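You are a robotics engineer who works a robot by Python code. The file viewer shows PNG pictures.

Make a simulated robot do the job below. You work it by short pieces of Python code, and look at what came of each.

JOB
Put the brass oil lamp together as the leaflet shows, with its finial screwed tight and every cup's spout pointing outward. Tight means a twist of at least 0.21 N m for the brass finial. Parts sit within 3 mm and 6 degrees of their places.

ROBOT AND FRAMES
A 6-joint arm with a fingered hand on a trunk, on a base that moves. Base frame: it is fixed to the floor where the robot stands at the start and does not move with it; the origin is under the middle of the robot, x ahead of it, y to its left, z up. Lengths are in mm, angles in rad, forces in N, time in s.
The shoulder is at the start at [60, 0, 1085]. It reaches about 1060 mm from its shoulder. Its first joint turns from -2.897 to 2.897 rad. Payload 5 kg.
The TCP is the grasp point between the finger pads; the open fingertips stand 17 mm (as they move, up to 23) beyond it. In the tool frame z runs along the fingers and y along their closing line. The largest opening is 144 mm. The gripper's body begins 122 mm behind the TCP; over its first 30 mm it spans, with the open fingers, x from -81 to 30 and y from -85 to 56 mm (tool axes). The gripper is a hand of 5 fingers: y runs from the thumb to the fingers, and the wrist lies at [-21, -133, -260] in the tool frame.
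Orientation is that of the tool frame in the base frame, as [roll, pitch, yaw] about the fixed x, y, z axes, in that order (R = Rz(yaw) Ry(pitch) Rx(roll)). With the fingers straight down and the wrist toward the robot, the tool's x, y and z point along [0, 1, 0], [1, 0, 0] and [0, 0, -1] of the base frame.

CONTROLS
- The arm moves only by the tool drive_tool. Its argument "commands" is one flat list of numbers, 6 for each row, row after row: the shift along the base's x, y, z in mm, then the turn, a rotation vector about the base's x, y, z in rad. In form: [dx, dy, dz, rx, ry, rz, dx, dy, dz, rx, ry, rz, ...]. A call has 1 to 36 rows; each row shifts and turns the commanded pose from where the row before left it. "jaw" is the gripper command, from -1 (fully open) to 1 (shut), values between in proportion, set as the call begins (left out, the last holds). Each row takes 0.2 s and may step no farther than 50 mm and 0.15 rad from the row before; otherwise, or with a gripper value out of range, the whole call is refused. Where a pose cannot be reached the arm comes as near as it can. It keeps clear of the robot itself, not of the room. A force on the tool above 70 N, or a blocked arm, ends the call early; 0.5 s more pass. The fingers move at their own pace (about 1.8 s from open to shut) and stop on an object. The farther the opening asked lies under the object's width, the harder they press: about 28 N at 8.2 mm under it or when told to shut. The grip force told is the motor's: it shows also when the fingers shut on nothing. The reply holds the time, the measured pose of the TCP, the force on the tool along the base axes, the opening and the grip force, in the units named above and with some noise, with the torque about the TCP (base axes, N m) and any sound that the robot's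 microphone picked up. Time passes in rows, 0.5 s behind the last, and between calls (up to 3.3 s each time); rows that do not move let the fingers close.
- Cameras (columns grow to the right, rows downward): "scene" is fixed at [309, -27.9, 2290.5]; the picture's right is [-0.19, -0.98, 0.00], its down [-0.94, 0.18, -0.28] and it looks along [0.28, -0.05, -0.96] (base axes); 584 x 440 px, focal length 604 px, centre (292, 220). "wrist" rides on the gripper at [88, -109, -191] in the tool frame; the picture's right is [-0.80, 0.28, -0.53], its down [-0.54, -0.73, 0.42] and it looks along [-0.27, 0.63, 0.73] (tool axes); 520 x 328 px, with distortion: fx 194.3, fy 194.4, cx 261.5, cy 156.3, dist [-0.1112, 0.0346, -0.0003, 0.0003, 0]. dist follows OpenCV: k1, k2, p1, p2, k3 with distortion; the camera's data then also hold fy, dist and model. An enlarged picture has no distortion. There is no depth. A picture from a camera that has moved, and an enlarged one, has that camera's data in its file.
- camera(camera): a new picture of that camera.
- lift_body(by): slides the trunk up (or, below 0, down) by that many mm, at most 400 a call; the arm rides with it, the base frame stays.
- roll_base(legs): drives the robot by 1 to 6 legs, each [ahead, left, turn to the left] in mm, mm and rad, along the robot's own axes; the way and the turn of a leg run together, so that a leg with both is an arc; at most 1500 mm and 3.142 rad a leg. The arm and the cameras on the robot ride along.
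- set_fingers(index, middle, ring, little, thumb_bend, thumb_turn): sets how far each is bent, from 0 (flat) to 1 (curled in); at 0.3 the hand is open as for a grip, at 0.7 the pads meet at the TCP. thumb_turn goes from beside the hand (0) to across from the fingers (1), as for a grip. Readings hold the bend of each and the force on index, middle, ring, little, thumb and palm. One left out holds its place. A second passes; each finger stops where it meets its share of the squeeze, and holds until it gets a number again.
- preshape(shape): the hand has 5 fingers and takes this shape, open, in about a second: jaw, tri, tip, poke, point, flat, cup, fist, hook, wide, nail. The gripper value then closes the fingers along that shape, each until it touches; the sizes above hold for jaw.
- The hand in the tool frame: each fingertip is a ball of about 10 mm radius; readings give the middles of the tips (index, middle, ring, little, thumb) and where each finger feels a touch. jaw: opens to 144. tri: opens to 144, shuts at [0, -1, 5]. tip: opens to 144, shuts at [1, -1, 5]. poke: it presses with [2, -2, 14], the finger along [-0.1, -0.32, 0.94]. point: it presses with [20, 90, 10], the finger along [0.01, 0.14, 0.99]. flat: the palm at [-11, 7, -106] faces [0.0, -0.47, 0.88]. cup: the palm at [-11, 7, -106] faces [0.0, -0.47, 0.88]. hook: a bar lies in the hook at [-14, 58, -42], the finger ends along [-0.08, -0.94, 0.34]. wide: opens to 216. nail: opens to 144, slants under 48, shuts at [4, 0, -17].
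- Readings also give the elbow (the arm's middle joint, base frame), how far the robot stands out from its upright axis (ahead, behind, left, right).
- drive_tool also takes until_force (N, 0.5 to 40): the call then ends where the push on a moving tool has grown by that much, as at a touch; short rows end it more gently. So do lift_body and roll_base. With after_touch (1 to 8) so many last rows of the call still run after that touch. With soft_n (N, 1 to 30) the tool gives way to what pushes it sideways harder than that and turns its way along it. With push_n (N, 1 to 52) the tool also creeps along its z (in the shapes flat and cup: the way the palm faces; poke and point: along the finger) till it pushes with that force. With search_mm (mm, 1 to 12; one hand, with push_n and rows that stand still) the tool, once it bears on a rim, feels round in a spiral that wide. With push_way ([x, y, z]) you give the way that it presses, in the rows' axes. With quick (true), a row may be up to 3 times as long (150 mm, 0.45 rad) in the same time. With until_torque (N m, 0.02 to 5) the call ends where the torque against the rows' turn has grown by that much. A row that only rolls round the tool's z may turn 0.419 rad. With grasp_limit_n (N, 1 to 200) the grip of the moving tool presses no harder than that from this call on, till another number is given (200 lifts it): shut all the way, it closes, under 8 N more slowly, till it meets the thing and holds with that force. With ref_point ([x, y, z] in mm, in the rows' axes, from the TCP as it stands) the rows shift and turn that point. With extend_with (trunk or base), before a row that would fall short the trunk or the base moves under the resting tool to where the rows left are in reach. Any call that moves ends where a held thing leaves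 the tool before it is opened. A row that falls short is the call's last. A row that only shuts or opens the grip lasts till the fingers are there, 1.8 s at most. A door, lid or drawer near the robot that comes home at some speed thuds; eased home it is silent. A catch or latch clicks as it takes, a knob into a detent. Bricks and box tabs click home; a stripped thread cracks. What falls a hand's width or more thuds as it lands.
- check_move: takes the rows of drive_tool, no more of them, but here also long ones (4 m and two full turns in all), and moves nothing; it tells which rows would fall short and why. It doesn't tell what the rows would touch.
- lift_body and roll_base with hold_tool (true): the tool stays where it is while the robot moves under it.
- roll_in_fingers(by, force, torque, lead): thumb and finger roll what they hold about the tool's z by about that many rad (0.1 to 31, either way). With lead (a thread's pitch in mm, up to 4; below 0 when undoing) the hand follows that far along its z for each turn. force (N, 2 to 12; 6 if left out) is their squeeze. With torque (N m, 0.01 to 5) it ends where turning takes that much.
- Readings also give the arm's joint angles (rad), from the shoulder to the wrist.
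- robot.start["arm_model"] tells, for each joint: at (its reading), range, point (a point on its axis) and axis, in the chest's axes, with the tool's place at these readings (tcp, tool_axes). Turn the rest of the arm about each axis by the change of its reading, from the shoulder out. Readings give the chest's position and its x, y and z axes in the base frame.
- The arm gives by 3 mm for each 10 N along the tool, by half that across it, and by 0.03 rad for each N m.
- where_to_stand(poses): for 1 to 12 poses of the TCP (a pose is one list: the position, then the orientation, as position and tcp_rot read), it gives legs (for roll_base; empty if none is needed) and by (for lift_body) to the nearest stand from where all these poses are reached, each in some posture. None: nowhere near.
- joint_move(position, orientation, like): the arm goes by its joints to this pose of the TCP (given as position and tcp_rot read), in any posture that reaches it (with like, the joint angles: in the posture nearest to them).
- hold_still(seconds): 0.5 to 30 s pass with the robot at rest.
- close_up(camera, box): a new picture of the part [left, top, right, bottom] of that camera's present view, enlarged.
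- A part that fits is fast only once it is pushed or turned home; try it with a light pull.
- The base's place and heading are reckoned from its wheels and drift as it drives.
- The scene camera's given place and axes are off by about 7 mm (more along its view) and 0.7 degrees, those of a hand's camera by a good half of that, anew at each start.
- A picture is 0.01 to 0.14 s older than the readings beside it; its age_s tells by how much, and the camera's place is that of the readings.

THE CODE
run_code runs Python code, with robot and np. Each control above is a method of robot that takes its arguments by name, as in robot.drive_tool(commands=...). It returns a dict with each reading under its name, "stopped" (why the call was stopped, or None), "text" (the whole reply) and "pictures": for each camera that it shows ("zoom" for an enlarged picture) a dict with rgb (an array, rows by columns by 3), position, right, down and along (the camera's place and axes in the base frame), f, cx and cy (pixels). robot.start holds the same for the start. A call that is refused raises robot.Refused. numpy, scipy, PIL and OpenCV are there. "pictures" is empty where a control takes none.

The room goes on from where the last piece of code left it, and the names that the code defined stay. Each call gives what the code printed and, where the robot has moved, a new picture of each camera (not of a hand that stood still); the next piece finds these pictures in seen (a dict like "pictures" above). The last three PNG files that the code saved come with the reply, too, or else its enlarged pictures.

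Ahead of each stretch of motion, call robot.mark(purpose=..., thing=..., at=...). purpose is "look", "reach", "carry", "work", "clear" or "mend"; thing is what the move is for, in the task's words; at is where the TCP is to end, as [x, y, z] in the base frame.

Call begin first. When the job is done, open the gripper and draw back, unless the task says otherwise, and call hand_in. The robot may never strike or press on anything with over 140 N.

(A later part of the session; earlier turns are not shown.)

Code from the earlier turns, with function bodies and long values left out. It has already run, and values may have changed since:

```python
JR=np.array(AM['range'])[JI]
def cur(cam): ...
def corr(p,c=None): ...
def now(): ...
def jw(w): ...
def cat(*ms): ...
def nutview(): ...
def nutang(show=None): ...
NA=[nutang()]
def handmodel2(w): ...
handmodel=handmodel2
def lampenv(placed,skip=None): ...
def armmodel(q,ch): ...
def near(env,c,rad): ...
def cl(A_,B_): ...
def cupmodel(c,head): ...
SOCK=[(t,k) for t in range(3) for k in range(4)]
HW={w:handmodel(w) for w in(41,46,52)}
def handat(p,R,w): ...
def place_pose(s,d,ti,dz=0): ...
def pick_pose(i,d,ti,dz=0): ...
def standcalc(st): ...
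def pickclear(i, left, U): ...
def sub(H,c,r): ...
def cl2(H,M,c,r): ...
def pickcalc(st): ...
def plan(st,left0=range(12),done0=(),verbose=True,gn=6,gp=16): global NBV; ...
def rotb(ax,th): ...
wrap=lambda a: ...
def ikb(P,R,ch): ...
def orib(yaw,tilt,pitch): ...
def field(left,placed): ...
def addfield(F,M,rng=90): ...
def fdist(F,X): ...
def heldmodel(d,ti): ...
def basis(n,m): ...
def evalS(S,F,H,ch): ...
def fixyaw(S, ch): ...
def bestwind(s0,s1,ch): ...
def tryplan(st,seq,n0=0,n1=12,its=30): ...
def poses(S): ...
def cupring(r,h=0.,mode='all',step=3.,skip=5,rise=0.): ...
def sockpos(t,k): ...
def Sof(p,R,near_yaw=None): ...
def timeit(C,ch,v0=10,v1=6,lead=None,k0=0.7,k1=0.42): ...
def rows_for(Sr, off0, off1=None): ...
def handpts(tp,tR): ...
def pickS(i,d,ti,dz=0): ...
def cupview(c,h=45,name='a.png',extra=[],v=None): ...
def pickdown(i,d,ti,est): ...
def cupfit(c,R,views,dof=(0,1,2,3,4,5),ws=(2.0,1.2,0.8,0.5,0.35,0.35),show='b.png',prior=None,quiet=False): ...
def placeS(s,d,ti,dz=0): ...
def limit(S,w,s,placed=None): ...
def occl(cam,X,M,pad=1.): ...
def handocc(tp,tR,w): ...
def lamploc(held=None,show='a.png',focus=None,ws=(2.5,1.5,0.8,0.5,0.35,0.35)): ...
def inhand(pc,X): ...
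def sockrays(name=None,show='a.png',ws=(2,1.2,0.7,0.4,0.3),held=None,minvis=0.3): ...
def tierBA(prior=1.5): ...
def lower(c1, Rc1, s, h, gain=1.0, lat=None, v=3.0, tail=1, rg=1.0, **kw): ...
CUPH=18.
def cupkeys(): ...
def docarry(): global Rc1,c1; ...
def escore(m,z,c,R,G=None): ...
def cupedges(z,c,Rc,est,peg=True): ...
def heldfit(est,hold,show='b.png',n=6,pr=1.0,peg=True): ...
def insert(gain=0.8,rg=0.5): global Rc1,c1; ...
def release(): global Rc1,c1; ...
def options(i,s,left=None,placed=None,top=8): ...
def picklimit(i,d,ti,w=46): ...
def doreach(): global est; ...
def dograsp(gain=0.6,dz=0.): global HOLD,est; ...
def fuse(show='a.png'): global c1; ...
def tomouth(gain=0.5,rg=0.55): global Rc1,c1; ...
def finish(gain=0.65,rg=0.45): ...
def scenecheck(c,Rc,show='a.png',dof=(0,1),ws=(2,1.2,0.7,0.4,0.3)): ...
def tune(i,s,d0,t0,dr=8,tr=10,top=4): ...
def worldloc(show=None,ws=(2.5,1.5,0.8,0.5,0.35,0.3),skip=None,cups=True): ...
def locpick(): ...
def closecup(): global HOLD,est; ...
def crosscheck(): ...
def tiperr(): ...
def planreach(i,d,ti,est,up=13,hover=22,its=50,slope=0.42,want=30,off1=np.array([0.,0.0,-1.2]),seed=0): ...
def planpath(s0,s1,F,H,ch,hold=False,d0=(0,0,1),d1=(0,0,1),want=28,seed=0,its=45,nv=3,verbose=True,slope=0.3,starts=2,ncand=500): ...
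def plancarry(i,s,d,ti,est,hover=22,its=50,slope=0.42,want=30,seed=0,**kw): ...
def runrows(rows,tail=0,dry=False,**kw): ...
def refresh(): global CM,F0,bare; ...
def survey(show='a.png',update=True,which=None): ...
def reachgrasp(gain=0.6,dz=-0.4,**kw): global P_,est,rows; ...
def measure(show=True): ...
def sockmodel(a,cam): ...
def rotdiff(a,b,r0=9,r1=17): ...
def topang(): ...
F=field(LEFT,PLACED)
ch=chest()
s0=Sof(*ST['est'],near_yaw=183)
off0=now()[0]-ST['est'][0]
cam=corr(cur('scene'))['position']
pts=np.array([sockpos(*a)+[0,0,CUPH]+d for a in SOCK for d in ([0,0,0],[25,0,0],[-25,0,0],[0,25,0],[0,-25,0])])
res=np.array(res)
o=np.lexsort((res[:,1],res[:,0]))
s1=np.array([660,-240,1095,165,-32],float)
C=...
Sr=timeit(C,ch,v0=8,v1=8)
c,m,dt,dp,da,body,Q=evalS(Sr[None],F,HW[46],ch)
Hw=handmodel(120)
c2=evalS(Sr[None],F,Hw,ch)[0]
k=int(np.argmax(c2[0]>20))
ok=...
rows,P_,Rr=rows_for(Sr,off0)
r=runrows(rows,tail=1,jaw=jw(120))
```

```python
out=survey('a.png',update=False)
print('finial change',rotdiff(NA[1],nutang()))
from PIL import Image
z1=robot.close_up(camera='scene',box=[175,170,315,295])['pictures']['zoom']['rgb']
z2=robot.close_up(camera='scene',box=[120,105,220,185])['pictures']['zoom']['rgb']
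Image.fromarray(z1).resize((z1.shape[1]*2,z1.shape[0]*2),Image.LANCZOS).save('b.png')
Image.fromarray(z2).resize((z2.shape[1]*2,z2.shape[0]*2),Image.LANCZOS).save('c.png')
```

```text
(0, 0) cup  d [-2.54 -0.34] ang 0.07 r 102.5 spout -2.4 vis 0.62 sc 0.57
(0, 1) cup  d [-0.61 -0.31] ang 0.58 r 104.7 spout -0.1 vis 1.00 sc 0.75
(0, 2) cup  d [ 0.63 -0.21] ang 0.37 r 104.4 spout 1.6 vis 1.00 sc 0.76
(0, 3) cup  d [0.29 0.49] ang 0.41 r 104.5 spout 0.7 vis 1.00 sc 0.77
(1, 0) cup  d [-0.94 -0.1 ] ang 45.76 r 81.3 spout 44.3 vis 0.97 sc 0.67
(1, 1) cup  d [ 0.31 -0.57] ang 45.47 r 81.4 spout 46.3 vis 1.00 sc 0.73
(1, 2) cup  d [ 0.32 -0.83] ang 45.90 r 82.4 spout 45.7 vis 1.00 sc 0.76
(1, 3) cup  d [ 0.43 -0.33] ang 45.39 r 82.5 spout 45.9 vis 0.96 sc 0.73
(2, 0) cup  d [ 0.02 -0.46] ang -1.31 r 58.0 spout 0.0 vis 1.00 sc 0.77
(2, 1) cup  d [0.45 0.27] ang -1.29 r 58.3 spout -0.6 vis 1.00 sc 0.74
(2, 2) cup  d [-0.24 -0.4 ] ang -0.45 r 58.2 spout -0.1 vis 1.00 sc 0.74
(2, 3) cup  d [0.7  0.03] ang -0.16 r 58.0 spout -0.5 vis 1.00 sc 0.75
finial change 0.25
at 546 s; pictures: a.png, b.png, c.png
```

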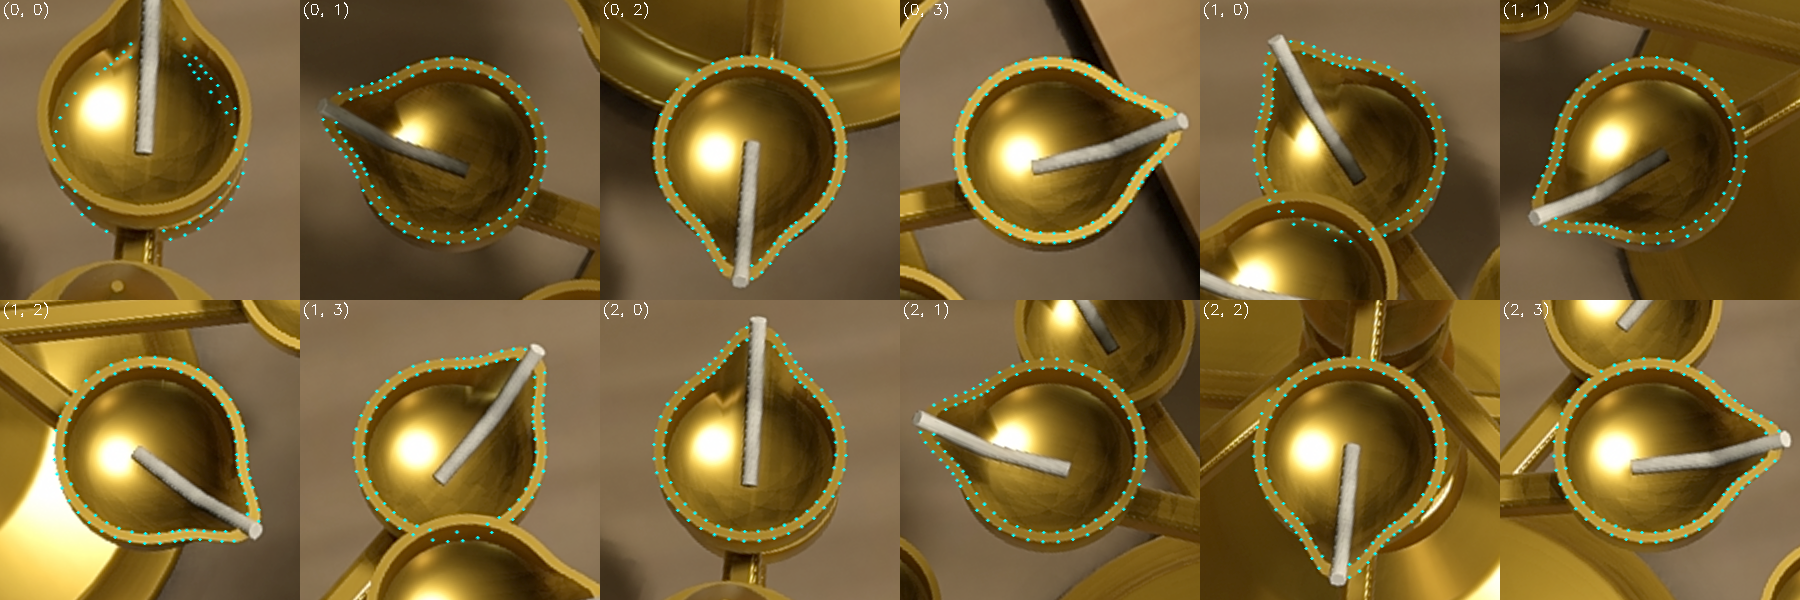

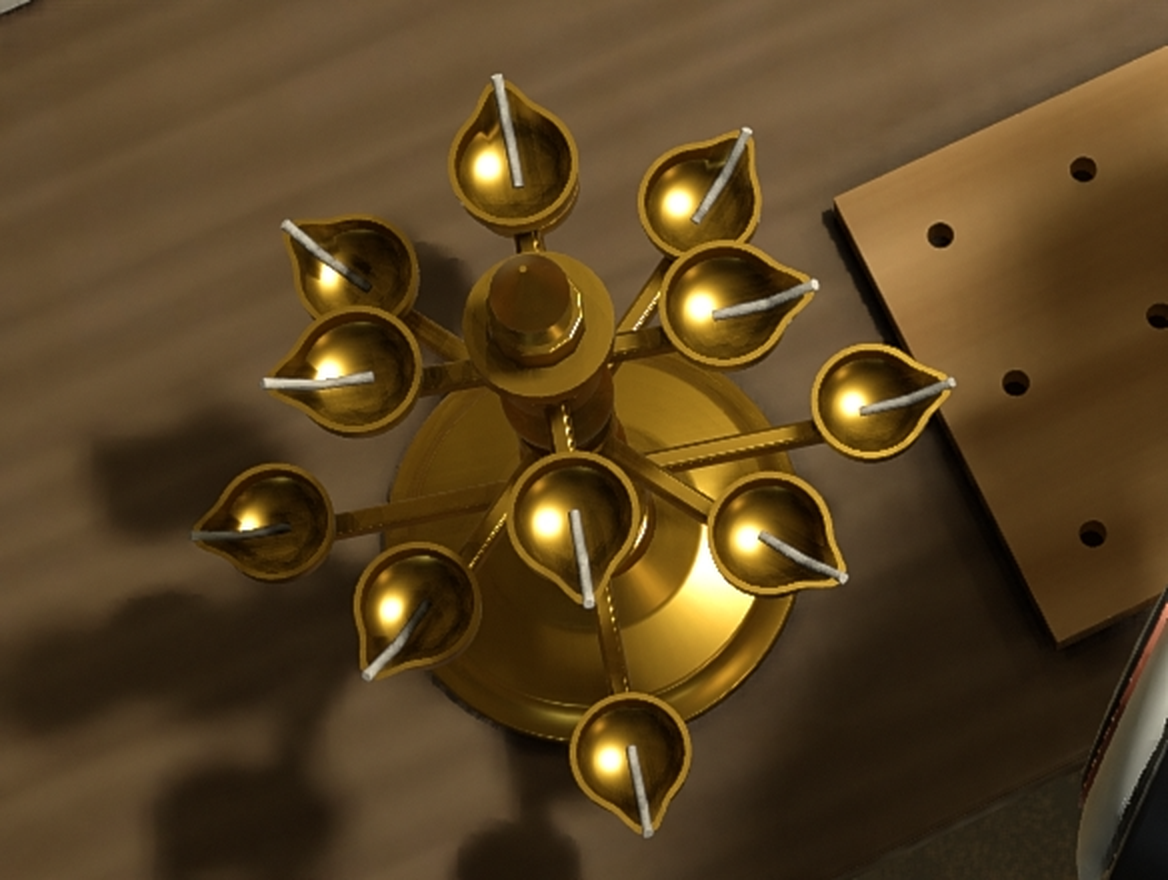

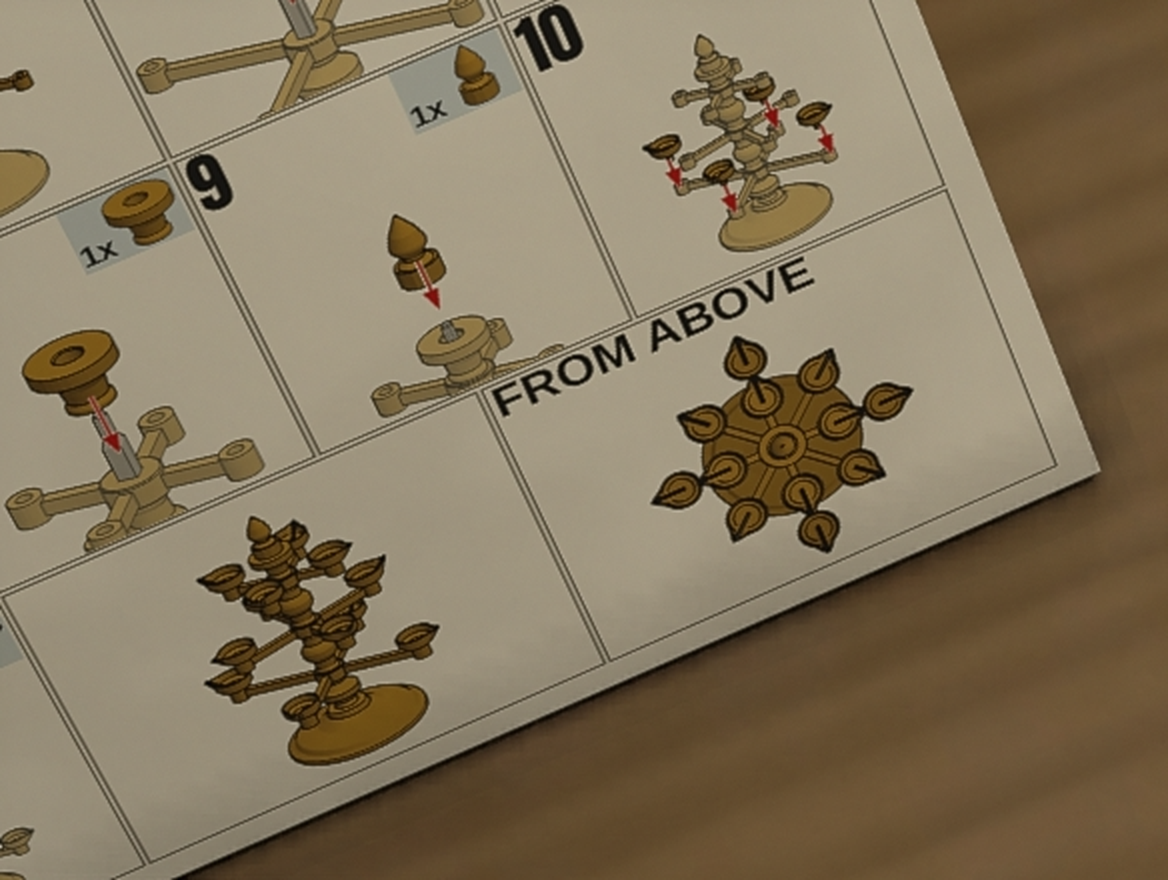

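```python
z3=robot.close_up(camera='wrist',box=[160,180,300,310])['pictures']['zoom']['rgb']
im=Image.fromarray(z3).rotate(90,expand=True);im.resize((im.width*3,im.height*3),Image.LANCZOS).save('a.png')
a0=robot.start['pictures']['scene']['rgb'];a1=robot.camera(camera='scene')['pictures']['scene']['rgb']
Image.fromarray(np.hstack([a0,a1])).resize((1752,660),Image.LANCZOS).save('b.png')
```

```text
at 546 s; pictures: a.png, b.png
```

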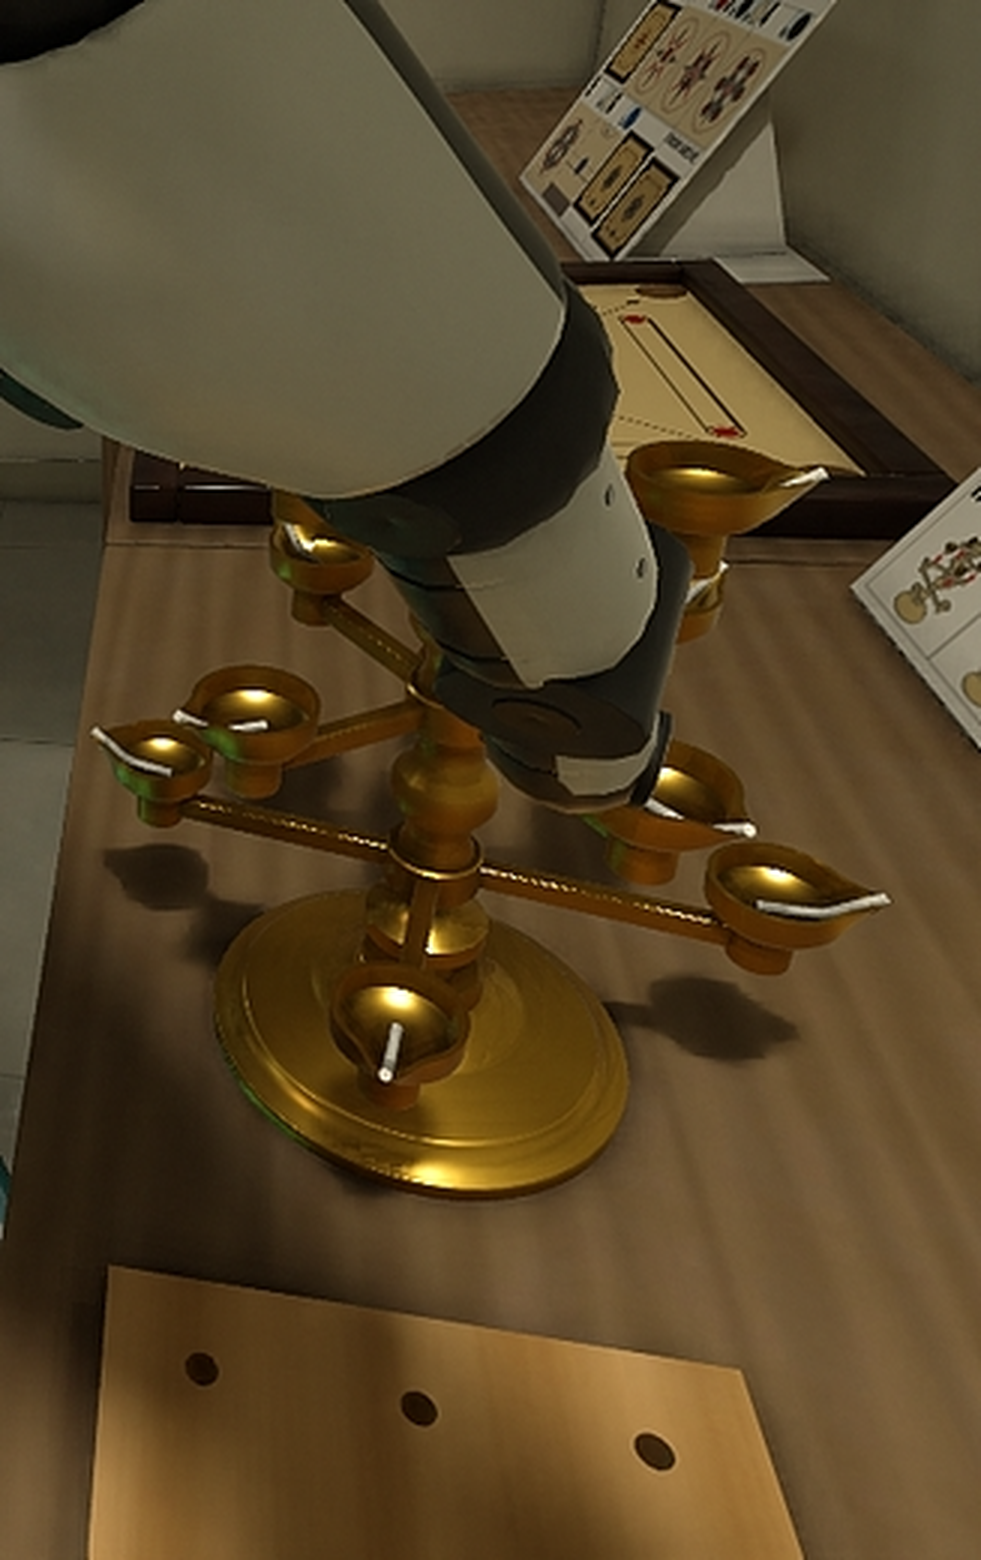

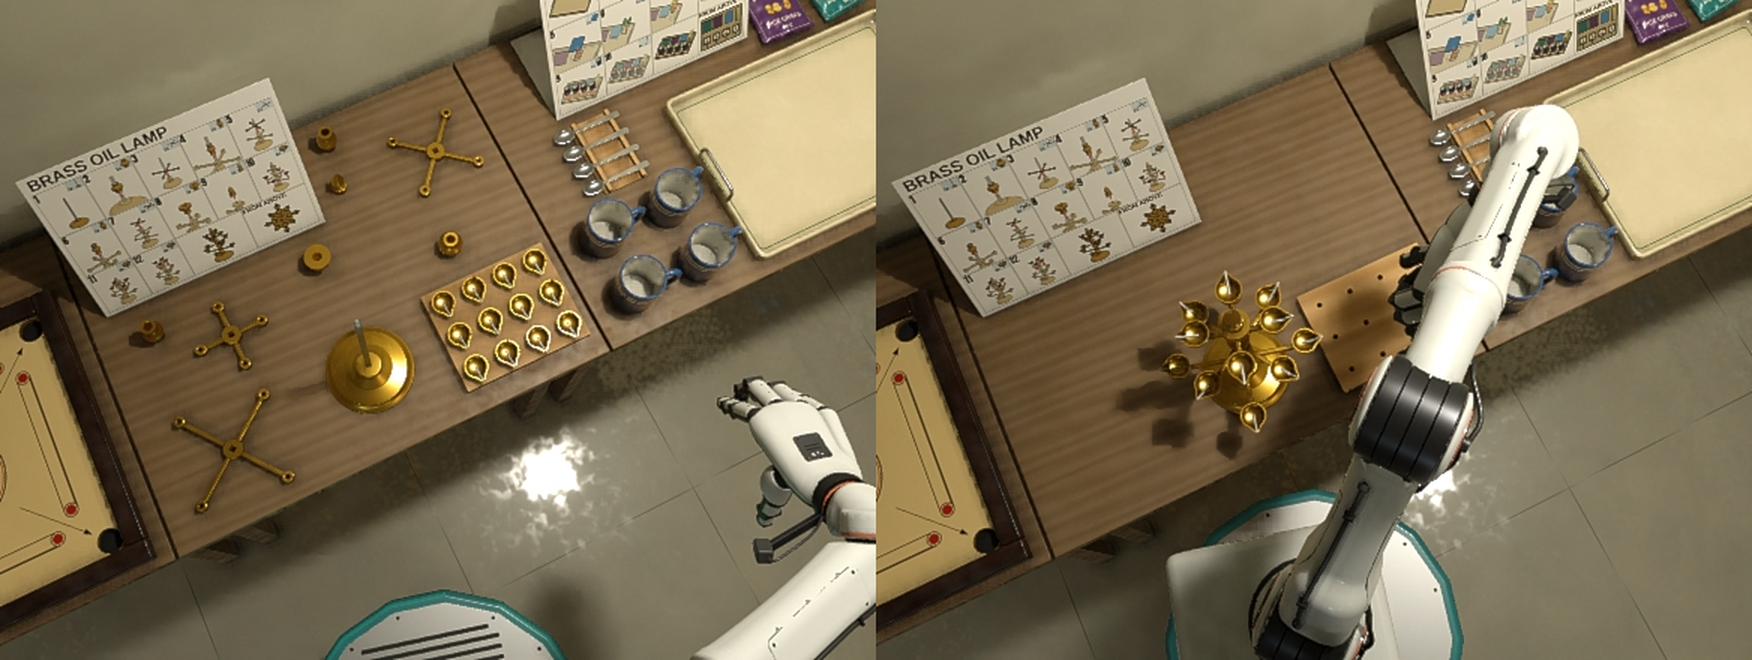

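Request:
hand_in()

```text
Handed in.
```

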